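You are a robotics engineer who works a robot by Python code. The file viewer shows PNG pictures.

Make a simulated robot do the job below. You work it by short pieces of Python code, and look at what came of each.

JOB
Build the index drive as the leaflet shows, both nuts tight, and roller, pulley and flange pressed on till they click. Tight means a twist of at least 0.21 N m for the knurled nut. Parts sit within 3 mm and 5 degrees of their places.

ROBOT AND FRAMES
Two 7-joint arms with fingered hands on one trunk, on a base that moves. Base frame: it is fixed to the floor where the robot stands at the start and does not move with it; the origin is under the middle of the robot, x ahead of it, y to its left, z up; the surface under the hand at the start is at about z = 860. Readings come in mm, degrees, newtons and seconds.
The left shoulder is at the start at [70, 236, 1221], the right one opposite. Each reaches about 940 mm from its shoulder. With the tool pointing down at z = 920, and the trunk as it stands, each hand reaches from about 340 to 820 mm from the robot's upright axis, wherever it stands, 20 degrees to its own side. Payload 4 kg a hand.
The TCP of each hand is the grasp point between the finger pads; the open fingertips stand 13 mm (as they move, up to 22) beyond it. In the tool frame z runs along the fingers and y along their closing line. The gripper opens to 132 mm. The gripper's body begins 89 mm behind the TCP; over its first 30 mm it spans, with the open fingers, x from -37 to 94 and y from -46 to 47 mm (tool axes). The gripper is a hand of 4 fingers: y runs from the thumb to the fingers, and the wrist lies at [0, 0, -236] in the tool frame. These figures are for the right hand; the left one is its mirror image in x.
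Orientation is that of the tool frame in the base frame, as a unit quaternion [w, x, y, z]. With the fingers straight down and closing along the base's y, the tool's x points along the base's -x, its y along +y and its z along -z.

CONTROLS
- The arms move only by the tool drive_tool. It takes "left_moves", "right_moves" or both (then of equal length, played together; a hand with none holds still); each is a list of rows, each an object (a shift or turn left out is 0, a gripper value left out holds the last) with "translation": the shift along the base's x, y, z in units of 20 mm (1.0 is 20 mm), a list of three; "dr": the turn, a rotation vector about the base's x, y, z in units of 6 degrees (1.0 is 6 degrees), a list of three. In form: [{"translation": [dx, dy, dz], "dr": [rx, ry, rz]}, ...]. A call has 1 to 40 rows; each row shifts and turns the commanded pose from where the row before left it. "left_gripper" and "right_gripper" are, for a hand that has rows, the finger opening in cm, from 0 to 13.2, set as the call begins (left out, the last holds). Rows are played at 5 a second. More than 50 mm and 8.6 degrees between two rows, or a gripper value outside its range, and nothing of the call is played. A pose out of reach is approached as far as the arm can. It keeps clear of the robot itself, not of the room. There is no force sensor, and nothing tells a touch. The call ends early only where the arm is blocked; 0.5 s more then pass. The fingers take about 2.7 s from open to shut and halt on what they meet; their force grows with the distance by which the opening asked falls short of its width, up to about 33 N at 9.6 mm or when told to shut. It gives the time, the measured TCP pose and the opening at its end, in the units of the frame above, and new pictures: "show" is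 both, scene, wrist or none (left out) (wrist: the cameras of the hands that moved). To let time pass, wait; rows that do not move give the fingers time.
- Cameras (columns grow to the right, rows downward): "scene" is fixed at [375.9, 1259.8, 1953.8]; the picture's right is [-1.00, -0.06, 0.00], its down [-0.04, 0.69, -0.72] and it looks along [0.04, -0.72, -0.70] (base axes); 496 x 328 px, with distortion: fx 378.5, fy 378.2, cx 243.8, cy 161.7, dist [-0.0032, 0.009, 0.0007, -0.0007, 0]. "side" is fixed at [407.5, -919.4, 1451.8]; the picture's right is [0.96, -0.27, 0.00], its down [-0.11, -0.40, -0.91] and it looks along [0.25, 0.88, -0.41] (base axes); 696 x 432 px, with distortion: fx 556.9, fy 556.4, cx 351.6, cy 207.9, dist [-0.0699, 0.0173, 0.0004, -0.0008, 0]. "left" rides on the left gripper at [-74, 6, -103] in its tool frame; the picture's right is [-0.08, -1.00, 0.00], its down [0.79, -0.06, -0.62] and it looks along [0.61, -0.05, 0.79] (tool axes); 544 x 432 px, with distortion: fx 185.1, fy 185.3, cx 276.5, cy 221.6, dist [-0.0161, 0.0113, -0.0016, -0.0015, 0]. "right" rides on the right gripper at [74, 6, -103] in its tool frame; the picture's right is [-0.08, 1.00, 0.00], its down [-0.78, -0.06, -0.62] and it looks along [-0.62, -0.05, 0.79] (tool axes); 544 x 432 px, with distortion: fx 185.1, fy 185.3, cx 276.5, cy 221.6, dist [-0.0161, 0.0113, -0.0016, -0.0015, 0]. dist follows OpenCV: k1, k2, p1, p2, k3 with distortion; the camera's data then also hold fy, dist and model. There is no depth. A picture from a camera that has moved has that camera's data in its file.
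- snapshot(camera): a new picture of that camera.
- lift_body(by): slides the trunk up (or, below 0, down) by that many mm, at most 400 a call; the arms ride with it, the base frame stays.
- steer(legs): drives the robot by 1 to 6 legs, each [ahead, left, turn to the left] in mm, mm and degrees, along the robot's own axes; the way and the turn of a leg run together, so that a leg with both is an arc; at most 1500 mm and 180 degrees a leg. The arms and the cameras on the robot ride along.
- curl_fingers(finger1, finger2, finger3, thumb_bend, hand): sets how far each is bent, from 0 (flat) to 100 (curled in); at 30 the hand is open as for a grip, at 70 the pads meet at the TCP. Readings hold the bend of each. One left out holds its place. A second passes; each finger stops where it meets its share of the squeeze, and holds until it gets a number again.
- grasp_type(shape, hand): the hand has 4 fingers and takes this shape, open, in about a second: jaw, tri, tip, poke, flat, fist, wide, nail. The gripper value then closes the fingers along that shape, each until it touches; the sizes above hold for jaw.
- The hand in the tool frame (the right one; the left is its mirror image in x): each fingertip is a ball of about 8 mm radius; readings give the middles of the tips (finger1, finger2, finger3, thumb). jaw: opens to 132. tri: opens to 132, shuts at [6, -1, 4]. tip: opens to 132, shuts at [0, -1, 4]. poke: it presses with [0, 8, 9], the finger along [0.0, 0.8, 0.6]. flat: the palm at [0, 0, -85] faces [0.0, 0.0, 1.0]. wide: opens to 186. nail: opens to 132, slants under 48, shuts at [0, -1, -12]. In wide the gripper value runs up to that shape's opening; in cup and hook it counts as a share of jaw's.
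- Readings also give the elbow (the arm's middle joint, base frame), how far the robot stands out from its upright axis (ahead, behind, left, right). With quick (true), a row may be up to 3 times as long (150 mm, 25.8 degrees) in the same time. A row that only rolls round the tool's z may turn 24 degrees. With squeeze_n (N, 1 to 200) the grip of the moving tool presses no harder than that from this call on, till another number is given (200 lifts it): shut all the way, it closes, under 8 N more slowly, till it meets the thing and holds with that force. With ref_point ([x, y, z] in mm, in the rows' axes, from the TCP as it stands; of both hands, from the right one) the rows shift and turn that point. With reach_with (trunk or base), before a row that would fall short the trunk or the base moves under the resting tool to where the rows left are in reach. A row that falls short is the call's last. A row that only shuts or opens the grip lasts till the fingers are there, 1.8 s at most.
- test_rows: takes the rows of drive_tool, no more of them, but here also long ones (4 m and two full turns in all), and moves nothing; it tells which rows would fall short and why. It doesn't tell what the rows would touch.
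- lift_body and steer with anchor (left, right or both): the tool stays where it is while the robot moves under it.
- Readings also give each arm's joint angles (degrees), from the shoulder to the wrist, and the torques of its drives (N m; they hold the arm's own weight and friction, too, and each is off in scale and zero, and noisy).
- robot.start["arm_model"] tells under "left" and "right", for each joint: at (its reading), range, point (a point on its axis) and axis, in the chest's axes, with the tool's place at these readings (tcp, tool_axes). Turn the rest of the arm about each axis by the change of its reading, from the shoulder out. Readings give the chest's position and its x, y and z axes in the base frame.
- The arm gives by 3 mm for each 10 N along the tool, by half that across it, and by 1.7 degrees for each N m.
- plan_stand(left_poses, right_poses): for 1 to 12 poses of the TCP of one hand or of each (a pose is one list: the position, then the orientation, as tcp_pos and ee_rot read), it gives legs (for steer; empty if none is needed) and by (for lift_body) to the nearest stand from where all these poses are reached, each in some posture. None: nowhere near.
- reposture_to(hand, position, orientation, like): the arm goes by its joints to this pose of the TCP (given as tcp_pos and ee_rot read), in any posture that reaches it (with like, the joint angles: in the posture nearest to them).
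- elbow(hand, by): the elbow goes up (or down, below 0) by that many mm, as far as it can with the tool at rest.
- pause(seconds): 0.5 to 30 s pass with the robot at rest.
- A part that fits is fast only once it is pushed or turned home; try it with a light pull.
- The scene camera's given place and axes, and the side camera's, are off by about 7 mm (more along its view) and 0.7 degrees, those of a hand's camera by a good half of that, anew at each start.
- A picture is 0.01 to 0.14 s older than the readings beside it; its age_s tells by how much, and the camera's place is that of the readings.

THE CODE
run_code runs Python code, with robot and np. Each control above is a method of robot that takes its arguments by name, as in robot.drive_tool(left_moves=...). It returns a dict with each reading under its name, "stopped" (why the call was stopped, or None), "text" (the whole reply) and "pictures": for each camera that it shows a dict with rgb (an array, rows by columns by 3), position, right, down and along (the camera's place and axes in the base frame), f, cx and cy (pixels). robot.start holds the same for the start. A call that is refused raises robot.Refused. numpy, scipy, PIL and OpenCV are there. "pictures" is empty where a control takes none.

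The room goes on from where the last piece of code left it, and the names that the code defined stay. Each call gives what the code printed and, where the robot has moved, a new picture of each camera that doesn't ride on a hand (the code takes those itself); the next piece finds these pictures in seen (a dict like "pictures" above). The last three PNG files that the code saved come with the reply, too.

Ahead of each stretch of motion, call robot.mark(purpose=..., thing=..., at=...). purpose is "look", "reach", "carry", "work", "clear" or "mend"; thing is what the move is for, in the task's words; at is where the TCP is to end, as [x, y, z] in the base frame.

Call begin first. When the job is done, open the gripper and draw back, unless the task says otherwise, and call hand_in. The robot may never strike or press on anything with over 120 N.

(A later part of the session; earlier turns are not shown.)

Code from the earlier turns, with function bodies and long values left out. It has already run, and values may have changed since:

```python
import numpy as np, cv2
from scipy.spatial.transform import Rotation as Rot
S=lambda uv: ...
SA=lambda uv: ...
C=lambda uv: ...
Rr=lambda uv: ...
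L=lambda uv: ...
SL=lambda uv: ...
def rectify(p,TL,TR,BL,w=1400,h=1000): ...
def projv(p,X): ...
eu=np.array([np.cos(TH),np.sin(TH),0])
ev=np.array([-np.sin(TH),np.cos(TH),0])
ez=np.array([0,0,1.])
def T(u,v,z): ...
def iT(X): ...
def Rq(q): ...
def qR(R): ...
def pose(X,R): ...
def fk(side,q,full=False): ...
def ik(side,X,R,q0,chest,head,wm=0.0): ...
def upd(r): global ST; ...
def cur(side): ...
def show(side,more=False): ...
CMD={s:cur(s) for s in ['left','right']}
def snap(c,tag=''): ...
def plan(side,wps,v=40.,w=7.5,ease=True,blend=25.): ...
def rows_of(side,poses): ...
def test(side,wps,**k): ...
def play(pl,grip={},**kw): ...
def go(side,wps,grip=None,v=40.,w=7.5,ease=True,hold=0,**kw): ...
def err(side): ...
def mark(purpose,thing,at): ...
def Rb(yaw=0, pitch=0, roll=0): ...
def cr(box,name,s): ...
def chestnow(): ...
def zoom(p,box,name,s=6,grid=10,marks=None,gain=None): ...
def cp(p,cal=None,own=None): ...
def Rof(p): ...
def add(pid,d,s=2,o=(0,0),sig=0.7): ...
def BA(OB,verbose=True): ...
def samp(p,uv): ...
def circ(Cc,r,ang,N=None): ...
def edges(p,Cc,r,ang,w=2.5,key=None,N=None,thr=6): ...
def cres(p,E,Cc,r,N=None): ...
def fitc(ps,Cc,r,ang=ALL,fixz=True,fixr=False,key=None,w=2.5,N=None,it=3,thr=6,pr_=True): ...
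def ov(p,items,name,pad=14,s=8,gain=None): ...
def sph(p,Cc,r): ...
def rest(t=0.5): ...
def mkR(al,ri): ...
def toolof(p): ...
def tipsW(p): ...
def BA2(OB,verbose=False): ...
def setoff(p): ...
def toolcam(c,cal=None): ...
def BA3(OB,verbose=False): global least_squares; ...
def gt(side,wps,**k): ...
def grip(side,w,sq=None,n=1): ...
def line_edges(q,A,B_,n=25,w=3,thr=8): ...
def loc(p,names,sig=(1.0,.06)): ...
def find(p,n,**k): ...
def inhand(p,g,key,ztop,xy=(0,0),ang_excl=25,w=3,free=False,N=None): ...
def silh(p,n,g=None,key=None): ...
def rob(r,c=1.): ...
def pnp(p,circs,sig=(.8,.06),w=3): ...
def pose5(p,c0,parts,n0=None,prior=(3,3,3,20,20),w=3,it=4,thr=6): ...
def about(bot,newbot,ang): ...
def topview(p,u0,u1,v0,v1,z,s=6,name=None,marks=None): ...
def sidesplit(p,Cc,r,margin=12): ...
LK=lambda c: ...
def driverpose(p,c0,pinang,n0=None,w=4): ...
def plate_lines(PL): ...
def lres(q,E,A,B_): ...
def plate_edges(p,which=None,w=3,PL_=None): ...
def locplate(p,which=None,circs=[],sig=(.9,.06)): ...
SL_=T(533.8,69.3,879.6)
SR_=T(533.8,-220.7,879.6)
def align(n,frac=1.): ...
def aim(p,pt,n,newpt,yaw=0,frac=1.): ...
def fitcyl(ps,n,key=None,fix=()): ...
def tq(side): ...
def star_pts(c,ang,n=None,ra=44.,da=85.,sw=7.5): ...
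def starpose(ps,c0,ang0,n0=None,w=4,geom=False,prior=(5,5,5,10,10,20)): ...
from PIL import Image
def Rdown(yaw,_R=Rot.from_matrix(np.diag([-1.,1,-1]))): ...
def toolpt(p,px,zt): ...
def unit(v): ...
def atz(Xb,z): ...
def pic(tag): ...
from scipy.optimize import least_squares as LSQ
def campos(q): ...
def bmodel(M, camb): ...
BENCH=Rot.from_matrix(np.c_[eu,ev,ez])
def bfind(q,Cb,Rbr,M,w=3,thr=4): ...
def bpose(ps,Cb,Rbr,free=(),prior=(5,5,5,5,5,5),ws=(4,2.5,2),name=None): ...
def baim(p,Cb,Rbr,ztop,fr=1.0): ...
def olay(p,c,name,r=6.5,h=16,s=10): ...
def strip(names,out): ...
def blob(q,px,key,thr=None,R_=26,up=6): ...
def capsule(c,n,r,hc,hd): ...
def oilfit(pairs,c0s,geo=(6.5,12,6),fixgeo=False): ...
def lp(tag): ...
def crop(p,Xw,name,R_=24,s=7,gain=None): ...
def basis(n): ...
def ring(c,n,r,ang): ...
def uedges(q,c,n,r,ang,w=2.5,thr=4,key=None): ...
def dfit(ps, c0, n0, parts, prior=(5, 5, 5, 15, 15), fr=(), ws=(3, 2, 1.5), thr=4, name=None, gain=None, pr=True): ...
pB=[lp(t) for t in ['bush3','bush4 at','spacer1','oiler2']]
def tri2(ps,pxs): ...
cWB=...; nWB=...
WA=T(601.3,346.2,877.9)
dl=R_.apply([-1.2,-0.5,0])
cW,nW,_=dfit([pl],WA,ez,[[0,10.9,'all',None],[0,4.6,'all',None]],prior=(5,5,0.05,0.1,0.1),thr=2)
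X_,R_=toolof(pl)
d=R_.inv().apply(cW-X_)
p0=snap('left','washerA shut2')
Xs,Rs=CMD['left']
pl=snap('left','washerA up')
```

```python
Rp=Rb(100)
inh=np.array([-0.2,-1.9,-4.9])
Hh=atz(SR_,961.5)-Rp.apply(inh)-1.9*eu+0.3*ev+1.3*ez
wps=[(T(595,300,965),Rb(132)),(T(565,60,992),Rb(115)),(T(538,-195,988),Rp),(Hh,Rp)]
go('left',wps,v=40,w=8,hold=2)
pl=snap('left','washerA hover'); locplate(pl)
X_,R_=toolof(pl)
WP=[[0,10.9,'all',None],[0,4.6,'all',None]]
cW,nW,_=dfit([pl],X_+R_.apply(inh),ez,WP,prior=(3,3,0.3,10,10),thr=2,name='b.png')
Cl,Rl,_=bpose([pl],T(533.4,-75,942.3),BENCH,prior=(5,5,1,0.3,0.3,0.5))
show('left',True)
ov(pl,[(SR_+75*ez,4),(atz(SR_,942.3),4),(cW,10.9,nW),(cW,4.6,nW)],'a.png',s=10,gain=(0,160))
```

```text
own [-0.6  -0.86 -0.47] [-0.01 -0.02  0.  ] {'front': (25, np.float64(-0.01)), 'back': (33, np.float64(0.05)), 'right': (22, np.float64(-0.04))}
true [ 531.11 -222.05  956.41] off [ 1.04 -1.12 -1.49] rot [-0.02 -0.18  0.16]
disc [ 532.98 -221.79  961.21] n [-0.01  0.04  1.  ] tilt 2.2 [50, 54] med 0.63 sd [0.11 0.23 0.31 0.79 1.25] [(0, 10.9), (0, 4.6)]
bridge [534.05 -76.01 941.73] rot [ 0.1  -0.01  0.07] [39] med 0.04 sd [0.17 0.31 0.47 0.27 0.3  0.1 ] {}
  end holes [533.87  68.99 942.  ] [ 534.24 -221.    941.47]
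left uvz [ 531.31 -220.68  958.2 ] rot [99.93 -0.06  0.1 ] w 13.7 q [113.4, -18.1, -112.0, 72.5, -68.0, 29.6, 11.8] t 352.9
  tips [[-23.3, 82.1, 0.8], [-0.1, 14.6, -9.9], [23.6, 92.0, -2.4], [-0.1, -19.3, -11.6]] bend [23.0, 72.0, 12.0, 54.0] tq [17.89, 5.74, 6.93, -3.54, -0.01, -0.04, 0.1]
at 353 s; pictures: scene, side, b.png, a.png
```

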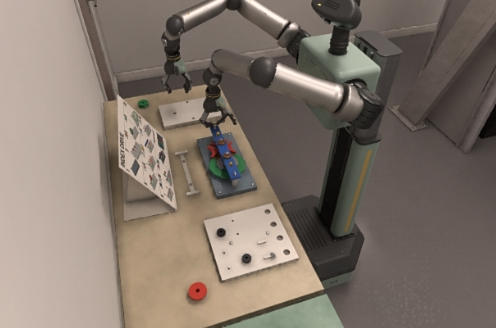

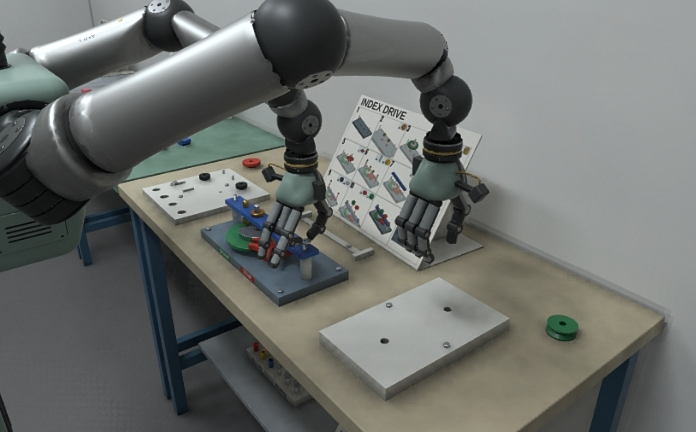

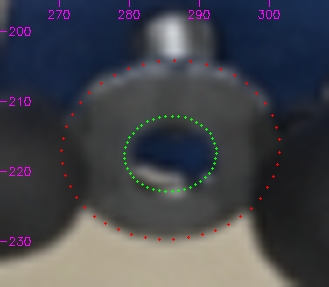

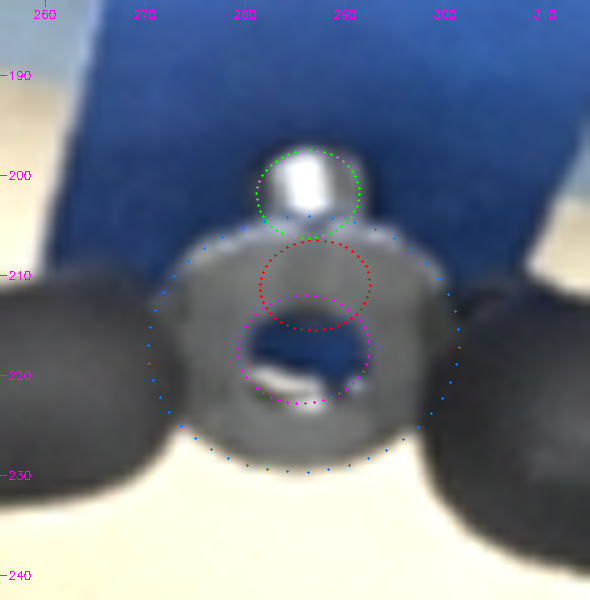

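```python
Xs,Rs=CMD['left']
go('left',[(Xs+0.8*eu+0.8*ev-3.3*ez,Rs)],v=3,hold=2)
pl=snap('left','washerA hover2'); locplate(pl)
X_,R_=toolof(pl)
cW,nW,_=dfit([pl],X_+R_.apply(inh),ez,WP,prior=(3,3,0.2,3,3),thr=2)
ov(pl,[(SR_+75*ez,4),(atz(SR_,942.3),4),(cW,10.9,nW),(cW,4.6,nW)],'a.png',s=10,gain=(0,160))
```

```text
own [ 0.55 -0.23 -0.12] [-0.    0.01  0.  ] {'front': (25, np.float64(-0.07)), 'back': (33, np.float64(-0.0)), 'right': (20, np.float64(-0.0))}
true [ 531.95 -220.96  954.01] off [ 1.09 -0.83 -0.59] rot [-0.02 -0.04  0.05]
disc [ 533.67 -220.54  958.79] n [0.06 0.05 1.  ] tilt 4.2 [52, 53] med 0.49 sd [0.1  0.18 0.25 0.68 1.13] [(0, 10.9), (0, 4.6)]
at 354 s; pictures: scene, side, a.png
```

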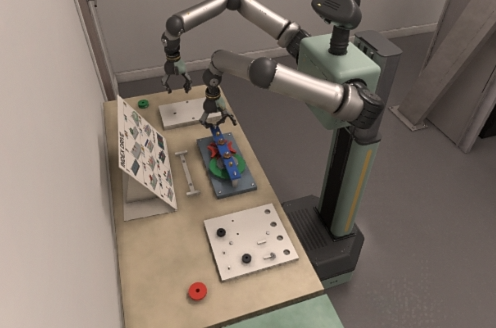

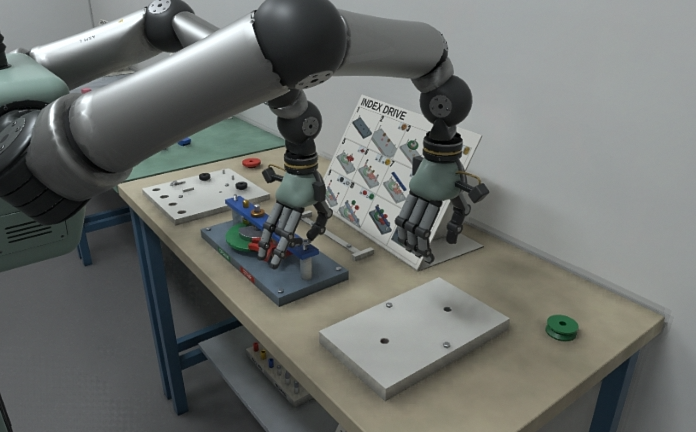

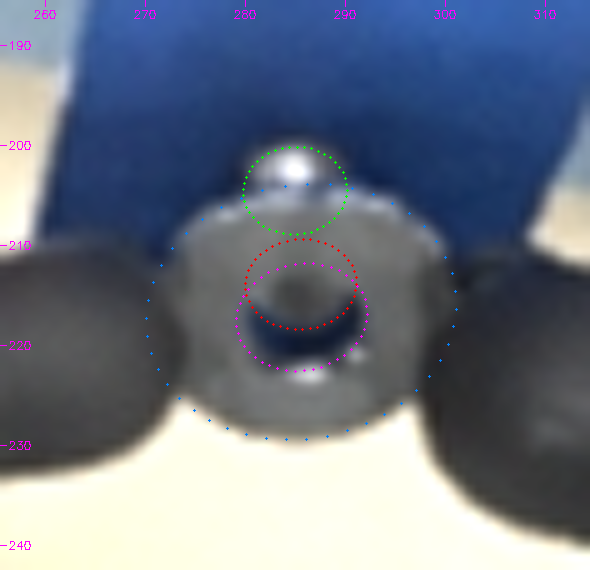

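```python
Xs,Rs=CMD['left']
go('left',[(Xs-0.3*ev-8*ez,Rs)],v=2.5,hold=1)
pl=snap('left','washerA on'); locplate(pl)
X_,R_=toolof(pl)
cW,nW,_=dfit([pl],X_+R_.apply(inh),ez,WP[:1],prior=(3,3,0.5,10,10),thr=2)
ov(pl,[(SR_+75*ez,4),(cW,10.9,nW)],'a.png',s=10,gain=(0,160))
```

```text
own [ 0.04 -1.33 -0.16] [-0.02 -0.01 -0.  ] {'front': (25, np.float64(-0.0)), 'back': (33, np.float64(0.01)), 'right': (19, np.float64(-0.06))}
true [ 532.48 -220.37  945.09] off [ 1.62  0.06 -1.51] rot [ 0.08 -0.16  0.06]
disc [ 533.97 -220.42  950.12] n [0.12 0.14 0.98] tilt 10.9 [53] med 0.22 sd [0.14 0.31 0.45 0.99 1.12] [(0, 10.9)]
at 355 s; pictures: scene, side, a.png
```

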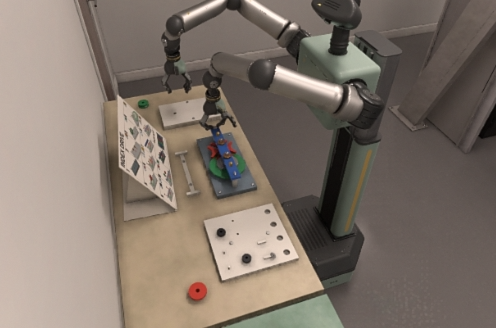

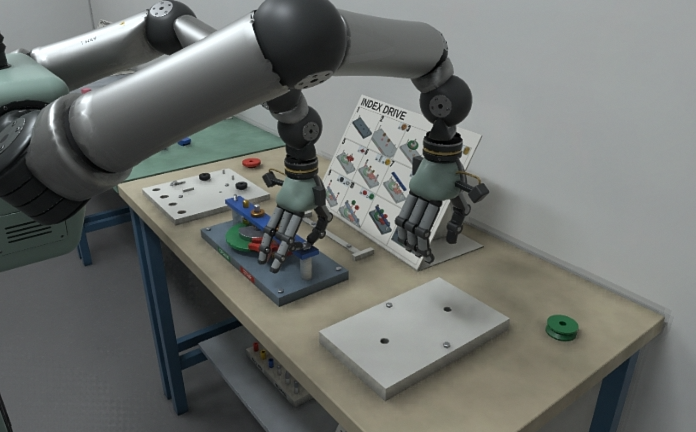

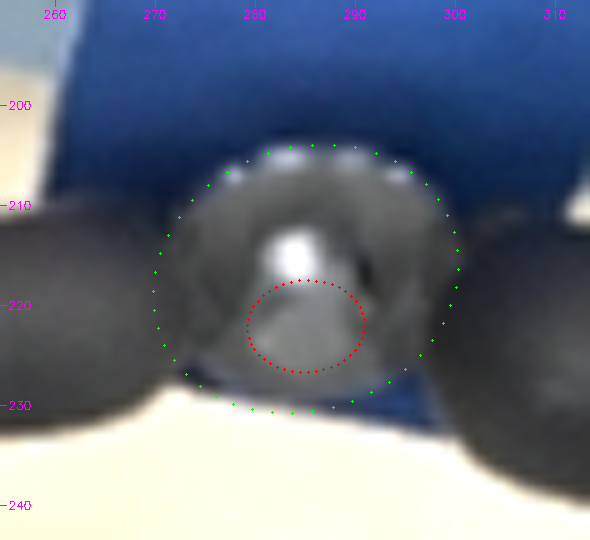

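```python
Xs,Rs=CMD['left']
go('left',[(Xs-5*ez-0.3*ev,Rs)],v=3)
mark('clear','washer',atz(Xs,975))
grip('left',27,12)
go('left',[(atz(Xs,972),Rs)],v=18)
pl=snap('left','washerA left'); locplate(pl)
ov(pl,[(SR_+75*ez,4),(atz(SR_,944),10.9)],'a.png',s=10,gain=(0,200))
def alignrot(a,b):
    ax=np.cross(a,b); s=np.linalg.norm(ax); return Rot.from_rotvec(ax/max(s,1e-9)*np.arctan2(s,a@b))
RB=alignrot(ez,nWB)*Rb(182.5)
GB=cWB-RB.apply([0,-1.3,-6.0]); print(iT(GB))
for nm,pt in dict(nailF=(0,16,-3.3),nailT=(0,-18,-3.3),s1=(-23,103,-12),s3=(23,103,-12),knT=(0,-52,-20),cam=(-74,6,-103)).items(): print(nm,iT(GB+RB.apply(pt)))
test('left',[(T(530,100,1000),Rb(130)),(GB+30*nWB+20*ez,RB),(GB,RB)])
```

```text
own [ 1.82 -1.35  0.91] [-0.03  0.02  0.03] {'front': (26, np.float64(-0.02)), 'back': (34, np.float64(-0.05)), 'right': (21, np.float64(-0.02))}
true [ 532.19 -220.74  969.76] off [ 1.32 -0.32 -2.24] rot [ 0.   -0.14  0.13]
[509.94 405.08 877.04]
nailF [508.73 389.51 881.85]
nailT [508.18 423.28 877.88]
s1 [485.67 302.44 889.62]
s3 [526.85 305.49 909.89]
knT [500.2  458.67 888.77]
cam [397.94 404.25 936.83]
every row is in reach
left fingertips at the last pose, as now bent (base frame): [[342.0, 461.0, 888.0], [331.0, 544.0, 887.0], [379.0, 479.0, 908.0], [313.0, 586.0, 883.0]]
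at 359 s; pictures: scene, side, a.png
```

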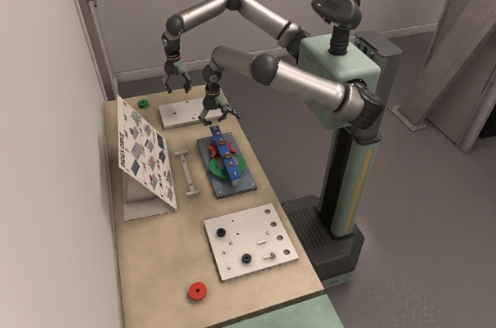

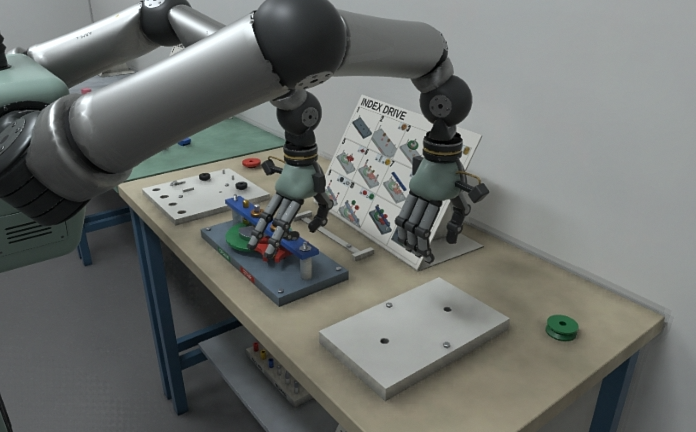

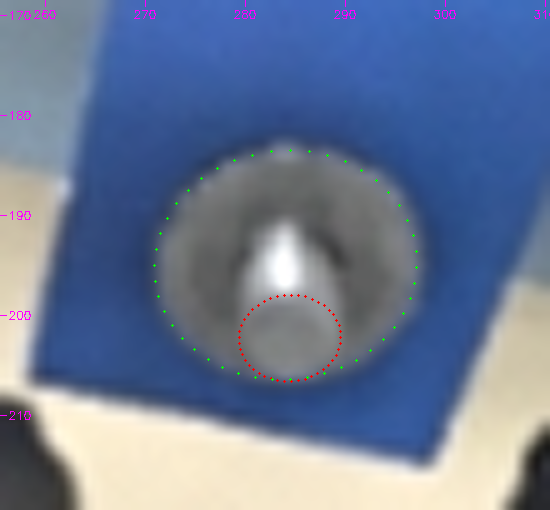

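```python
nH=unit(nWB+0.15*ez)
RB=alignrot(ez,nH)*Rb(180)
GB=cWB-RB.apply([0,-1.3,-6.0])
mark('reach','washer',GB)
Rmid=alignrot(ez,unit(nH+ez))*Rb(150)
wps=[(T(535,-120,995),Rb(108)),(T(515,200,985),Rmid),(GB+45*nH+10*ez-12*ev,RB),(GB+22*nH-2*eu+1.5*ez,RB)]
go('left',wps,v=42,w=8,hold=2)
pl=snap('left','washerB'); 
show('left',True)
Image.fromarray(pl['rgb']).resize((1088,864),Image.LANCZOS).save('a.png')
```

```text
left uvz [500.69 406.64 896.3 ] rot [-179.34  -23.43    4.15] w 26.8 q [116.0, 96.6, -120.2, 119.5, -64.0, -8.9, 20.3] t 363.6
  tips [[-22.9, 102.1, -12.6], [0.6, 20.4, -10.5], [22.9, 102.7, -12.1], [-0.1, -24.1, -12.4]] bend [2.0, 67.0, 1.0, 50.0] tq [6.24, -7.09, 9.2, 0.45, 0.91, 0.02, 0.1]
at 364 s; pictures: scene, side, a.png
```

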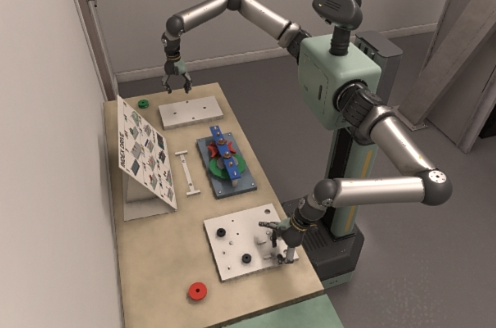

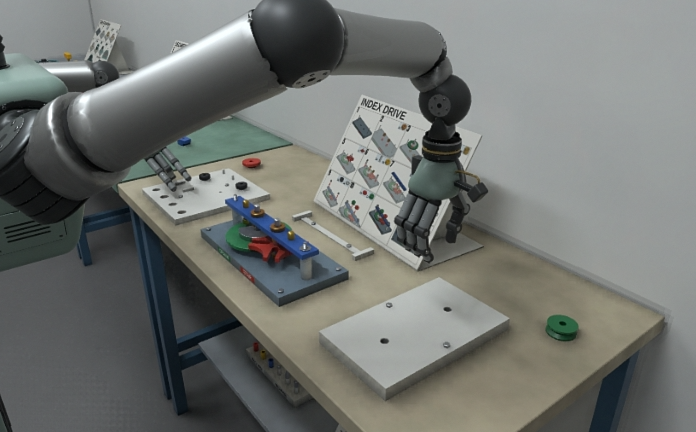

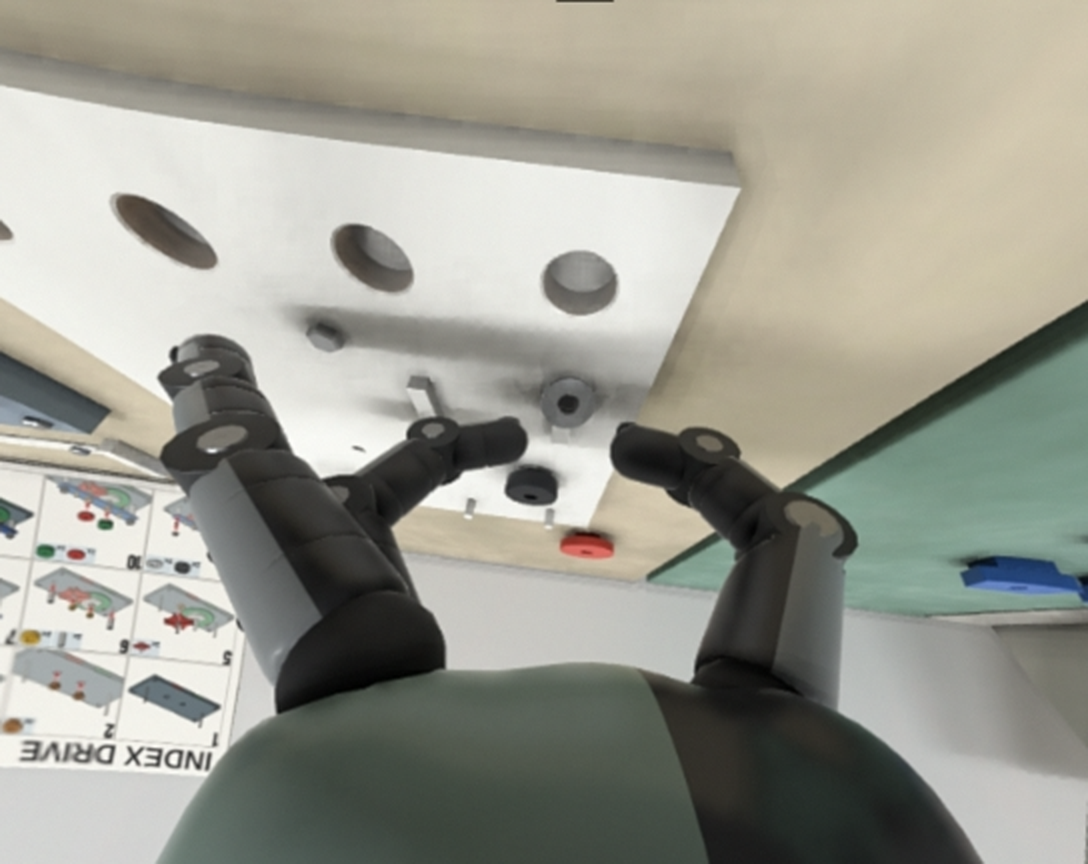

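```python
print(pl['own'], lp('washerA at2')['own'])
def locc(p,circs,sig=(1.0,0.06),ws=(3,2),thr=4):
    p['own']=np.zeros(6); x=np.zeros(6)
    for w in ws:
        p['own']=x.copy(); q=cp(p); E=[]
        for c,n,r,wh,key in circs:
            e1,e2=basis(n); dv=campos(q)-c; ac=np.degrees(np.arctan2(dv@e2,dv@e1))
            ang=np.arange(0,360,6.); da=np.abs((ang-ac+180)%360-180)
            if wh=='far': ang=ang[da>85]
            if wh=='near': ang=ang[da<70]
            E.append((c,n,r)+uedges(q,c,n,r,ang,w,thr,key))
        def fun(x):
            p['own']=x.copy(); q=cp(p)
            return np.r_[np.concatenate([((projv(q,ring(c,n,r,a_))-e)*nn).sum(1)/0.5 for c,n,r,a_,e,nn in E if len(a_)]),x[:3]/sig[0],x[3:]/sig[1]]
        s=LSQ(fun,x,loss='soft_l1',diff_step=None,x_scale=np.r_[1,1,1,.1,.1,.1]); x=s.x
    p['own']=x.copy(); print('own',x,[len(e[3]) for e in E],'med %.2f'%(0.5*np.median(np.abs(s.fun)))); setoff(p)
# tray holes from the vertical picture over washer A
p4=lp('washerA'); 
for v in (345.4,285.3):
    dfit([p4,lp('bush4 at')] if v>300 else [p4],T(458.5,v,875.9),ez,[[0,10.3,'all',(1,1,1)]],prior=(3,3,0.05,0.1,0.1),fr=[(0,1)])
dfit([lp('bush4 up')],T(458.5,405.5,875.9),ez,[[0,10.3,'near',(1,1,1)]],prior=(3,3,0.05,0.1,0.1))
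HOL=[(T(458.5,v,875.9),ez,10.3,'all',(1,1,1)) for v in (405.5,345.4,285.3)]
KN=[(T(593.3,392.8,890.7),ez,14.9,'far',(1,1,1)),(T(593.3,392.8,880.27),ez,14.9,'near',(1,1,1))]
locc(pl,HOL+KN)
cWB2,nWB2,pp=dfit([pl]+pB,cWB,nWB,[[0,11.0,'far',None],[1.8,11.0,'near',None],[0,4.4,'near',None]],name='a.png')
X_,R_=toolof(pl); print(R_.inv().apply(cWB2-X_),R_.inv().apply(nWB2))
```

```text
Traceback (most recent call last):
  File "code176", line 1, in <module>
    print(pl['own'], lp('washerA at2')['own'])
          ~~^^^^^^^
KeyError: 'own'
at 364 s; pictures: none, as the robot has not moved
```

```python
print(lp('washerA at2')['own'])
def locc(p,circs,sig=(1.0,0.06),ws=(3,2),thr=4):
    p['own']=np.zeros(6); x=np.zeros(6)
    for w in ws:
        p['own']=x.copy(); q=cp(p); E=[]
        for c,n,r,wh,key in circs:
            e1,e2=basis(n); dv=campos(q)-c; ac=np.degrees(np.arctan2(dv@e2,dv@e1))
            ang=np.arange(0,360,6.); da=np.abs((ang-ac+180)%360-180)
            if wh=='far': ang=ang[da>85]
            if wh=='near': ang=ang[da<70]
            E.append((c,n,r)+uedges(q,c,n,r,ang,w,thr,key))
        def fun(x):
            p['own']=x.copy(); q=cp(p)
            return np.r_[np.concatenate([((projv(q,ring(c,n,r,a_))-e)*nn).sum(1)/0.5 for c,n,r,a_,e,nn in E if len(a_)]),x[:3]/sig[0],x[3:]/sig[1]]
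        s=LSQ(fun,x,loss='soft_l1',x_scale=np.r_[1,1,1,.1,.1,.1]); x=s.x
    p['own']=x.copy(); print('own',x,[len(e[3]) for e in E],'med %.2f'%(0.5*np.median(np.abs(s.fun)))); setoff(p)
p4=lp('washerA'); 
for v in (345.4,285.3):
    dfit([p4,lp('bush4 at')] if v>300 else [p4],T(458.5,v,875.9),ez,[[0,10.3,'all',(1,1,1)]],prior=(3,3,0.05,0.1,0.1),fr=[(0,1)])
HOL=[(T(458.5,v,875.9),ez,10.3,'all',(1,1,1)) for v in (405.5,345.4,285.3)]
KN=[(T(593.3,392.8,890.7),ez,14.9,'far',(1,1,1)),(T(593.3,392.8,880.27),ez,14.9,'near',(1,1,1))]
locc(pl,HOL+KN)
cWB2,nWB2,pp=dfit([pl]+pB,cWB,nWB,[[0,11.0,'far',None],[1.8,11.0,'near',None],[0,4.4,'near',None]],name='a.png')
X_,R_=toolof(pl); print(R_.inv().apply(cWB2-X_),R_.inv().apply(nWB2))
```

```text
[-0.24 -0.32 -1.61 -0.02 -0.02 -0.  ]
disc [458.21 345.92 875.76] n [0. 0. 1.] tilt 0.1 [12, 60] med 0.22 sd [0.08 0.12 0.12 0.1  0.12] [(0, np.float64(10.82))]
disc [459.91 286.22 875.9 ] n [-0.  0.  1.] tilt 0.0 [60] med 0.04 sd [0.04 0.06 0.05 0.1  0.1 ] [(0, np.float64(10.52))]
own [ 0.76  0.48  2.3   0.52 -0.03  0.01] [60, 56, 56, 32, 10] med 0.37
true [501.48 407.13 897.4 ] off [ 2.52  0.09 -1.1 ] rot [ 0.17  0.27 -0.06]
disc [507.03 407.05 882.8 ] n [-0.49  0.14  0.86] tilt 30.3 [26, 10, 23, 31, 23, 23, 28, 21, 23, 32, 21, 23, 31, 22, 15] med 0.24 sd [0.03 0.03 0.03 0.24 0.25] [(0, 11.0), (1.8, 11.0), (0, 4.4)]
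[-0.54 -1.23 15.56] [-0.11 -0.06 -0.99]
at 364 s; pictures: a.png
```

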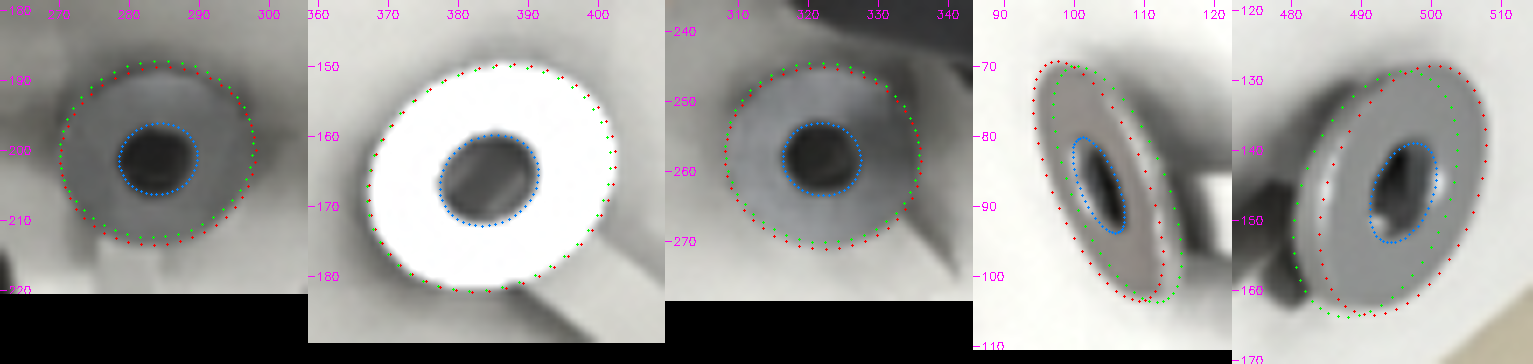

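```python
HOL=[(T(458.5,v,875.9),ez,10.6,'all',(1,1,1)) for v in (405.5,345.4,285.3)]
locc(pl,HOL+KN+[(cWB2,nWB2,11.0,'far',None)],sig=(1.0,0.02))
X_,R_=toolof(pl); print(R_.inv().apply(cWB2-X_),R_.inv().apply(nWB2))
def RBof(psi,less):
    R1=alignrot(ez,nWB2)*Rb(psi)
    return R1*Rot.from_rotvec([0,np.radians(less),0])
for psi in (170,174,178):
  for less in (0,-6,-12,6):
    R1=RBof(psi,less); G1=cWB2-R1.apply([0,-1.3,-5.9])
    z=lambda pt: round((G1+R1.apply(pt))[2]-875.9,1)
    print(psi,less,'tilt %.0f'%np.degrees(np.arccos(-R1.apply([0,0,1])[2])),'nailF',z((0,15,-3.3)),'nailT',z((0,-18,-3.3)),'ballT',round(z((0,-24,-12.4))-8.5,1),'s1',round(z((-23,102,-12.5))-8,1), iT(G1+R1.apply((-23,102,-12.5)))[:2])
```

```text
own [ 0.42  0.51  2.35  0.46 -0.03  0.  ] [60, 60, 60, 32, 11, 27] med 0.23
true [501.24 407.29 897.56] off [ 2.28  0.26 -0.94] rot [ 0.17  0.21 -0.05]
[-0.4  -1.08 15.82] [-0.11 -0.06 -0.99]
170 0 tilt 30 nailF 5.5 nailT 3.8 ballT 2.9 s1 -1.8 [464.92 309.74]
170 -6 tilt 24 nailF 5.3 nailT 3.7 ballT 3.2 s1 0.6 [464.46 309.95]
170 -12 tilt 18 nailF 5.2 nailT 3.6 ballT 3.4 s1 3.1 [464.26 310.11]
170 6 tilt 36 nailF 5.6 nailT 4.0 ballT 2.5 s1 -4.2 [465.62 309.48]
174 0 tilt 30 nailF 6.0 nailT 3.2 ballT 2.1 s1 1.9 [470.86 307.42]
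174 -6 tilt 24 nailF 5.9 nailT 3.1 ballT 2.4 s1 4.3 [470.42 307.68]
174 -12 tilt 19 nailF 5.8 nailT 3.0 ballT 2.6 s1 6.8 [470.23 307.92]
174 6 tilt 36 nailF 6.2 nailT 3.4 ballT 1.7 s1 -0.5 [471.56 307.12]
178 0 tilt 30 nailF 6.6 nailT 2.7 ballT 1.3 s1 5.6 [476.97 305.58]
178 -6 tilt 25 nailF 6.5 nailT 2.5 ballT 1.6 s1 8.0 [476.53 305.91]
178 -12 tilt 19 nailF 6.4 nailT 2.5 ballT 1.8 s1 10.5 [476.35 306.22]
178 6 tilt 36 nailF 6.7 nailT 2.8 ballT 0.9 s1 3.2 [477.67 305.25]
at 364 s; pictures: none, as the robot has not moved
```

```python
RB=RBof(177,-4); GB=cWB2-RB.apply([0,-1.3,-5.9])
gt('left',[(GB-RB.apply([0,0,1.5]),RB)],v=9,hold=2)
pl=snap('left','washerB at')
locc(pl,HOL+KN+[(cWB2,nWB2,11.0,'far',None)],sig=(1.0,0.02))
X_,R_=toolof(pl); print(R_.inv().apply(cWB2-X_),R_.inv().apply(nWB2))
c_,n_,_=dfit([pl],cWB2,nWB2,[[0,11.0,'far',None],[1.8,11.0,'near',None],[0,4.4,'near',None]],prior=(2,2,0.3,1,1),name='b.png'); print(R_.inv().apply(c_-X_))
show('left',True)
zoom(pl,(230,170,340,260),'a.png',s=8)
```

```text
own [ 0.65  0.16  1.09  0.48 -0.02 -0.01] [60, 55, 60, 31, 12, 30] med 0.25
true [507.64 405.35 879.04] off [ 1.13  0.45 -0.9 ] rot [0.02 0.44 0.21]
[ 1.01 -1.22 -3.85] [-0.08 -0.   -1.  ]
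disc [509.64 406.89 882.16] n [-0.49  0.14  0.86] tilt 30.7 [31, 20, 24] med 0.23 sd [0.66 0.07 0.35 0.81 0.76] [(0, 11.0), (1.8, 11.0), (0, 4.4)]
[ 3.1  -1.33 -2.17]
left uvz [506.78 404.9  878.2 ] rot [177.49 -26.18   1.93] w 26.8 q [113.7, 97.4, -122.5, 117.5, -56.7, -7.5, 13.9] t 364.8
  tips [[-22.9, 102.1, -12.6], [0.6, 20.4, -10.5], [22.9, 102.7, -12.1], [-0.1, -24.1, -12.4]] bend [2.0, 67.0, 1.0, 50.0] tq [6.37, -5.83, 9.26, 1.05, 0.83, -0.01, 0.12]
at 365 s; pictures: scene, side, b.png, a.png
```

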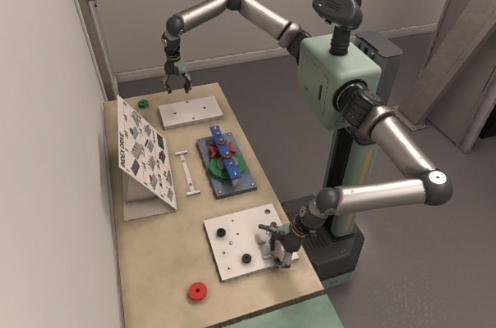

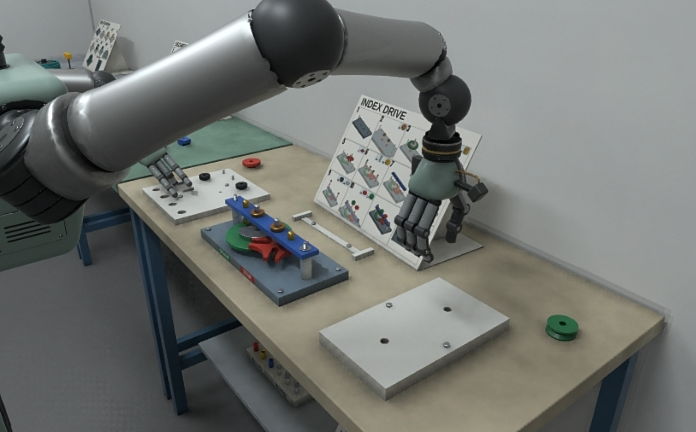

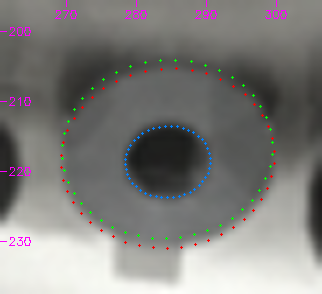

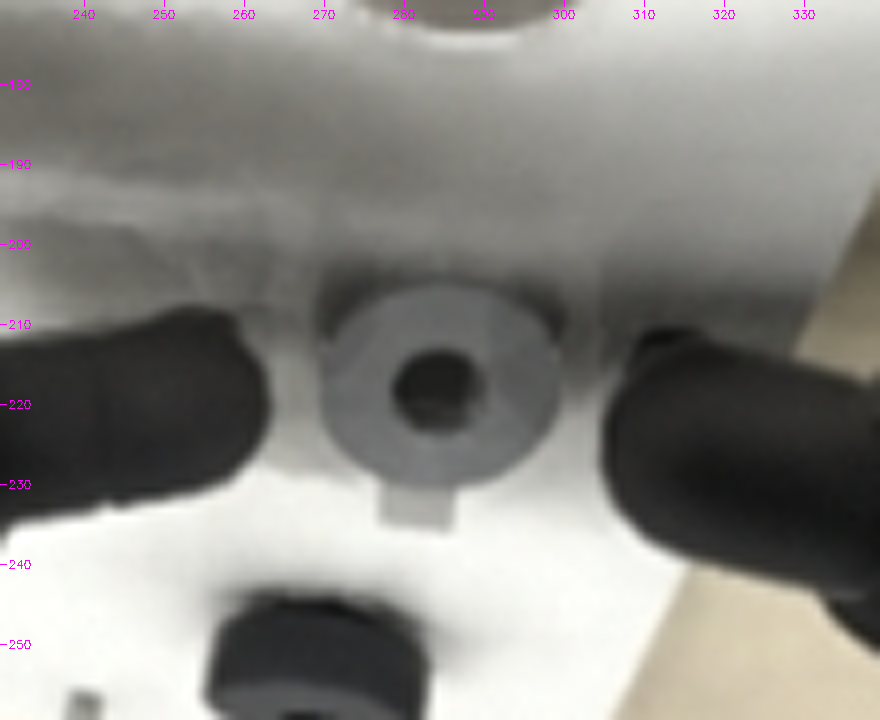

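```python
Xs,Rs=CMD['left']
go('left',[(Xs+R_.apply([1.4,0,2.7]),Rs)],v=2,hold=1)
pl=snap('left','washerB at2')
locc(pl,HOL+KN+[(cWB2,nWB2,11.0,'far',None)],sig=(1.0,0.02))
X_,R_=toolof(pl); print(R_.inv().apply(cWB2-X_))
c_,n_,_=dfit([pl],cWB2,nWB2,[[0,11.0,'far',None],[1.8,11.0,'near',None],[0,4.4,'near',None]],prior=(2,2,0.3,1,1)); print(R_.inv().apply(c_-X_))
zoom(pl,(250,190,320,245),'t1.png',s=8)
zoom(lp('washerA at2'),(250,190,320,245),'t2.png',s=8)
strip(['t1.png','t2.png'],'a.png')
```

```text
own [-0.61 -0.07  0.57  0.37 -0.02  0.01] [60, 57, 60, 31, 8, 30] med 0.23
true [509.62 405.07 878.32] off [0.71 0.55 0.22] rot [0.01 0.44 0.2 ]
[-0.49 -1.26 -5.36]
disc [509.84 406.76 882.04] n [-0.49  0.13  0.86] tilt 30.3 [30, 22, 24] med 0.22 sd [0.65 0.07 0.35 0.84 0.74] [(0, 11.0), (1.8, 11.0), (0, 4.4)]
[ 1.74 -1.28 -3.47]
at 366 s; pictures: scene, side, a.png
```

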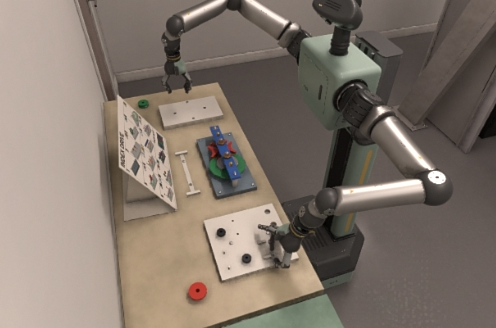

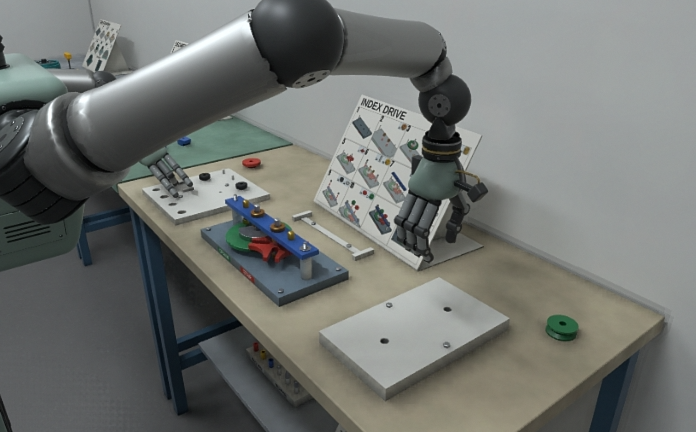

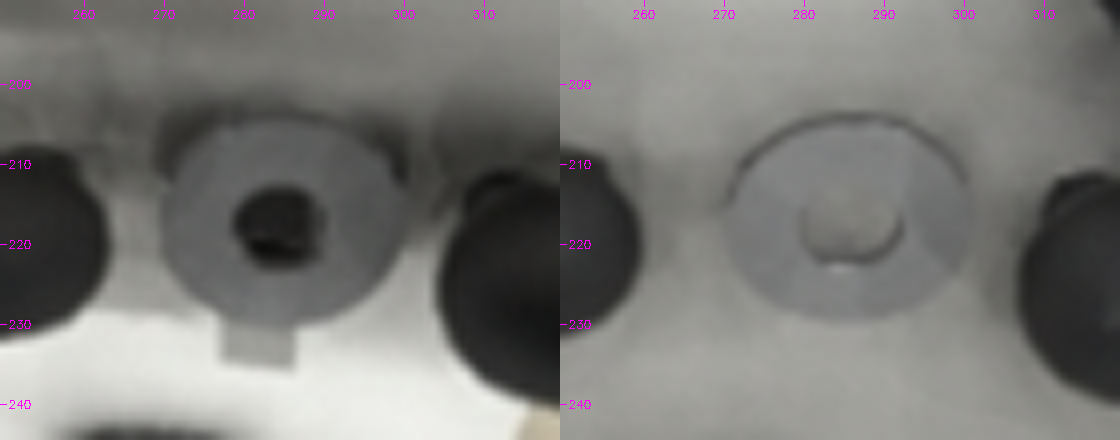

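```python
show('left',True)
Xs,Rs=CMD['left']
go('left',[(Xs+R_.apply([0.3,0,1.1]),Rs)],v=2)
pl=snap('left','washerB at3')
locc(pl,HOL+KN+[(cWB2,nWB2,11.0,'far',None)],sig=(1.0,0.02))
X_,R_=toolof(pl); print(R_.inv().apply(cWB2-X_))
show('left',True)
grip('left',0,5); rest(0.7)
p0=snap('left','washerB shut'); show('left',True)
zoom(pl,(250,190,320,245),'t1.png',s=8)
zoom(p0,(250,190,320,245),'t2.png',s=8)
strip(['t1.png','t2.png'],'a.png')
```

```text
left uvz [508.98 403.93 877.9 ] rot [177.52 -26.16   2.05] w 26.6 q [113.5, 96.9, -122.7, 117.2, -56.3, -7.5, 14.1] t 365.8
  tips [[-22.9, 102.1, -12.6], [0.6, 20.4, -10.5], [22.9, 102.7, -12.1], [-0.7, -22.9, -11.9]] bend [2.0, 67.0, 1.0, 50.0] tq [5.51, -6.26, 8.11, 0.54, 0.81, 0.08, 0.18]
own [ 0.22  0.73  1.95  0.42 -0.04 -0.02] [60, 56, 57, 30, 7, 29] med 0.25
true [510.53 405.33 877.94] off [0.89 0.97 0.7 ] rot [0.14 0.51 0.3 ]
[-1.15 -0.91 -6.05]
left uvz [511.56 406.14 878.5 ] rot [177.52 -26.16   2.05] w 26.5 q [113.4, 96.7, -122.7, 117.0, -56.2, -7.5, 14.1] t 366.4
  tips [[-22.9, 102.1, -12.6], [0.6, 20.4, -10.5], [22.9, 102.7, -12.1], [-0.3, -22.9, -13.6]] bend [2.0, 67.0, 1.0, 51.0] tq [5.13, -6.86, 7.89, 1.12, 0.85, 0.12, 0.16]
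left uvz [511.38 405.68 878.9 ] rot [177.5  -26.29   1.95] w 15.3 q [113.4, 96.7, -122.7, 116.9, -56.2, -7.1, 14.0] t 368.4
  tips [[-23.5, 94.1, -5.1], [-0.4, 14.7, -11.1], [23.4, 89.3, -1.8], [0.2, -18.9, -13.4]] bend [10.0, 72.0, 15.0, 54.0] tq [5.64, -5.78, 8.27, 0.87, 0.7, -0.07, 0.06]
at 368 s; pictures: scene, side, a.png
```

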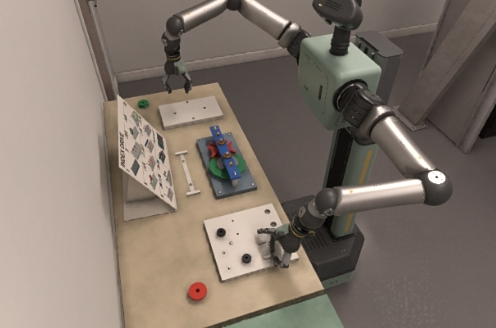

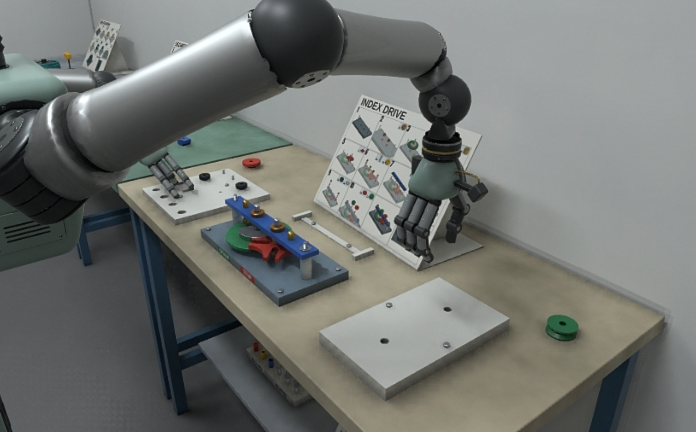

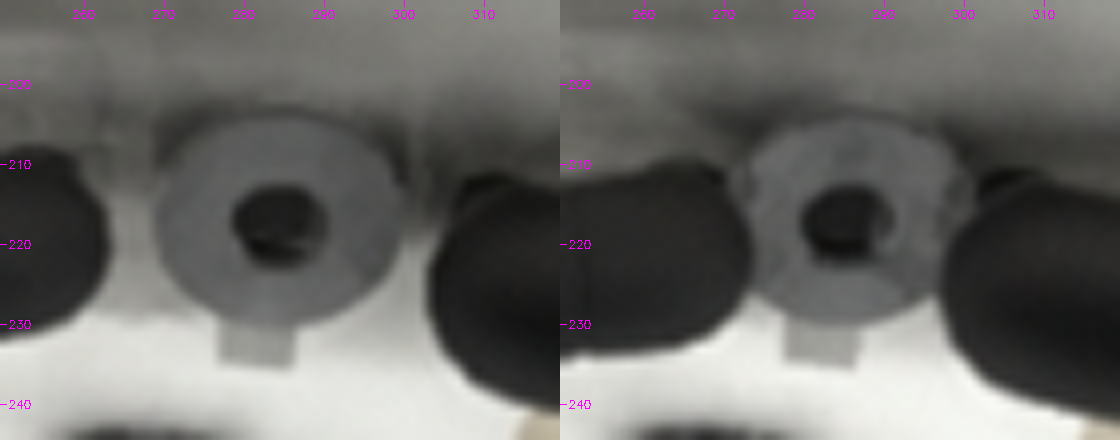

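```python
Xs,Rs=CMD['left']
mark('carry','washer',atz(SL_,940))
up=unit(ez+0.4*nWB2)
play({'left':[(Xs+h*up,Rs) for h in (3,9,17,26)]})
pl=snap('left','washerB up'); show('left',True)
X_,R_=toolof(pl)
c_,n_,_=dfit([pl],X_+R_.apply([-0.5,-1.6,-5.2]),nWB2,WP,prior=(2,2,0.3,10,10),thr=2); print(R_.inv().apply(c_-X_),R_.inv().apply(n_))
zoom(pl,(230,170,340,260),'a.png',s=8)
```

```text
left uvz [505.85 407.74 903.8 ] rot [177.5  -26.29   1.95] w 14.0 q [114.8, 98.2, -118.4, 118.5, -61.6, -6.0, 15.3] t 369.6
  tips [[-22.9, 89.6, -1.8], [-0.4, 14.7, -11.1], [22.6, 89.7, -3.7], [0.3, -18.7, -12.9]] bend [16.0, 72.0, 16.0, 54.0] tq [6.55, -6.84, 8.98, 0.42, 0.88, 0.01, 0.17]
disc [505.27 408.28 907.18] n [-0.42  0.18  0.89] tilt 26.8 [48, 60] med 0.53 sd [0.71 0.07 0.39 1.33 1.27] [(0, 10.9), (0, 4.6)]
[-0.42 -1.45 -4.8 ] [ 0.   -0.04 -1.  ]
at 370 s; pictures: scene, side, a.png
```

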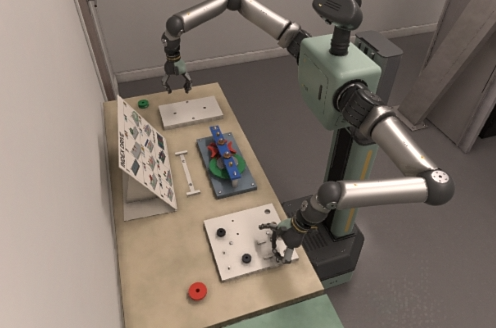

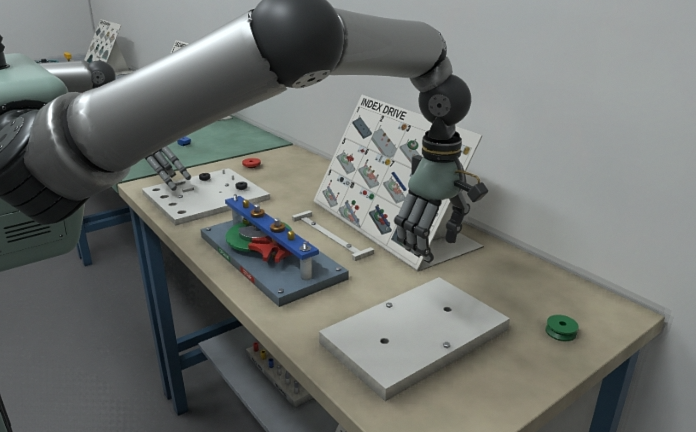

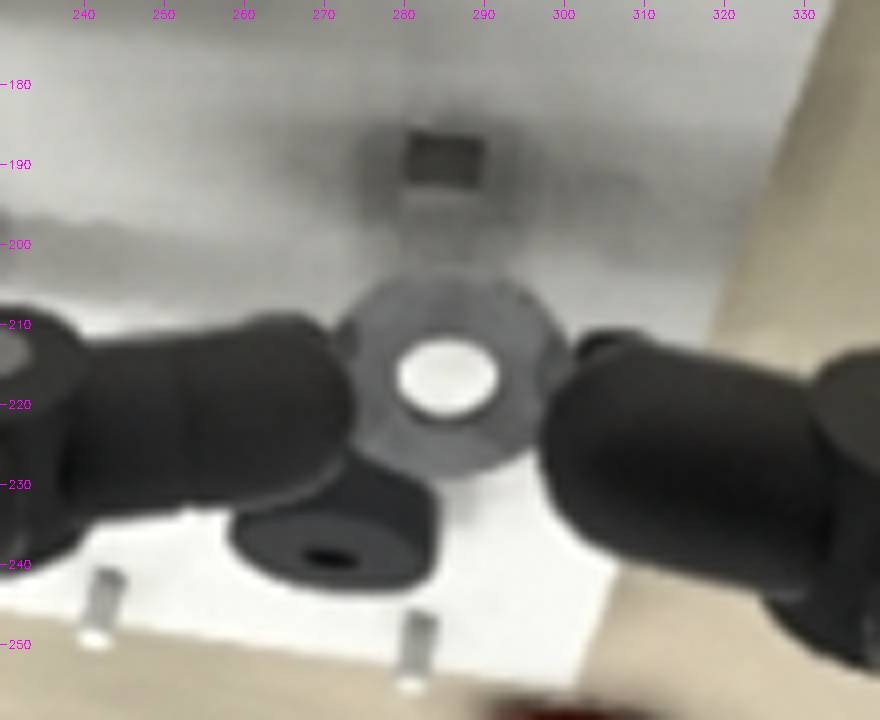

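```python
Rp=Rb(120)
inh=np.array([-0.5,-1.5,-4.9])
Hh=atz(SL_,961.5)-Rp.apply(inh)-2.2*eu+0.0*ev+1.6*ez
Rmid=alignrot(ez,unit(nH+1.2*ez))*Rb(155)
wps=[(T(500,370,960),alignrot(ez,nH)*Rb(173)),(T(515,220,985),Rmid),(T(530,90,982),Rp),(Hh,Rp)]
go('left',wps,v=36,w=7,hold=2)
pl=snap('left','washerB hover'); locplate(pl)
X_,R_=toolof(pl)
cW,nW,_=dfit([pl],X_+R_.apply(inh),ez,WP,prior=(3,3,0.2,5,5),thr=2)
show('left',True)
ov(pl,[(SL_+75*ez,4),(atz(SL_,941.5),4),(cW,10.9,nW),(cW,4.6,nW)],'a.png',s=10,gain=(0,180))
```

```text
own [-1.11  0.   -0.06] [ 0.01 -0.03  0.02] {'front': (35, np.float64(-0.01)), 'back': (38, np.float64(0.01)), 'left': (32, np.float64(-0.01)), 'right': (3, np.float64(-0.13))}
true [530.86  68.61 958.27] off [0.31 0.5  0.07] rot [-0.15 -0.09  0.26]
disc [532.07  69.48 962.77] n [-0.07  0.04  1.  ] tilt 4.6 [51, 60] med 0.49 sd [0.26 0.32 0.54 1.1  1.16] [(0, 10.9), (0, 4.6)]
left uvz [530.63  69.47 958.2 ] rot [120.06  -0.03  -0.25] w 13.9 q [117.4, 28.1, -116.1, 112.3, -69.1, 17.3, 21.8] t 373.7
  tips [[-23.1, 91.7, -2.8], [0.2, 14.3, -9.7], [22.6, 90.1, -2.8], [0.3, -18.7, -12.9]] bend [14.0, 72.0, 14.0, 54.0] tq [18.2, 0.1, 7.84, -2.46, -0.14, -0.05, 0.06]
at 374 s; pictures: scene, side, a.png
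```

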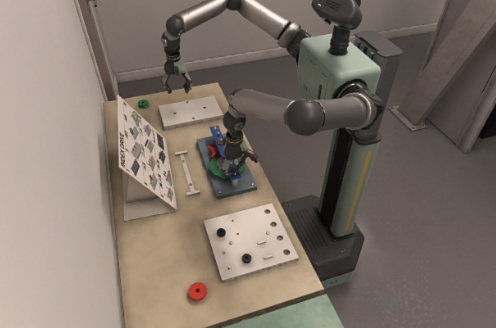

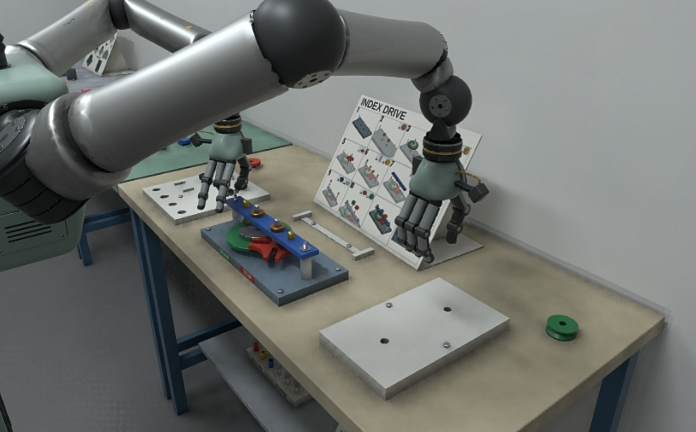

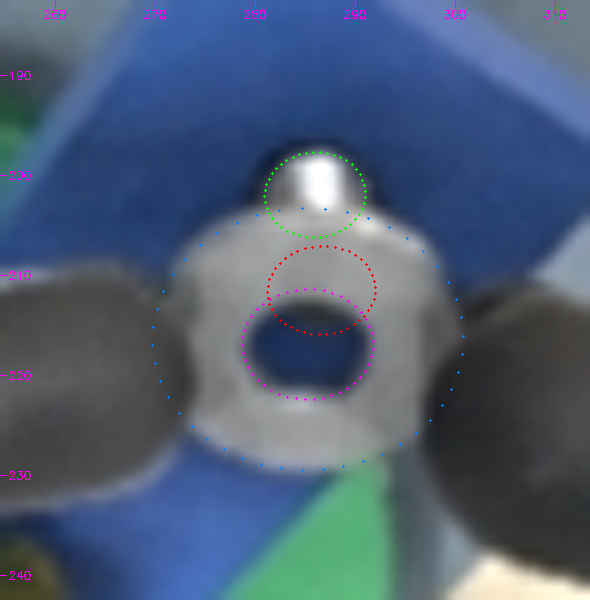

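```python
Xs,Rs=CMD['left']
ob=X_+R_.apply(inh); print(iT(ob))
go('left',[(Xs+1.7*eu-0.5*ev-4.6*ez,Rs)],v=3,hold=2)
pl=snap('left','washerB hover2'); locplate(pl)
X_,R_=toolof(pl)
cW,nW,_=dfit([pl],X_+R_.apply(inh),ez,WP,prior=(3,3,0.1,3,3),thr=2); print(iT(X_+R_.apply(inh)))
ov(pl,[(SL_+75*ez,4),(atz(SL_,941.5),4),(cW,10.9,nW),(cW,4.6,nW)],'a.png',s=10,gain=(0,180))
```

```text
[531.9   69.81 963.17]
own [-0.95  0.06 -0.16] [ 0.02 -0.01  0.01] {'front': (34, np.float64(-0.02)), 'back': (40, np.float64(0.04)), 'left': (32, np.float64(0.02))}
true [533.86  68.05 952.25] off [ 1.61  0.43 -1.35] rot [-0.24 -0.08  0.17]
disc [535.39  69.28 957.09] n [0.04 0.1  0.99] tilt 6.2 [52, 59] med 0.49 sd [0.09 0.1  0.12 0.99 1.08] [(0, 10.9), (0, 4.6)]
[534.9   69.25 957.15]
at 375 s; pictures: scene, side, a.png
```

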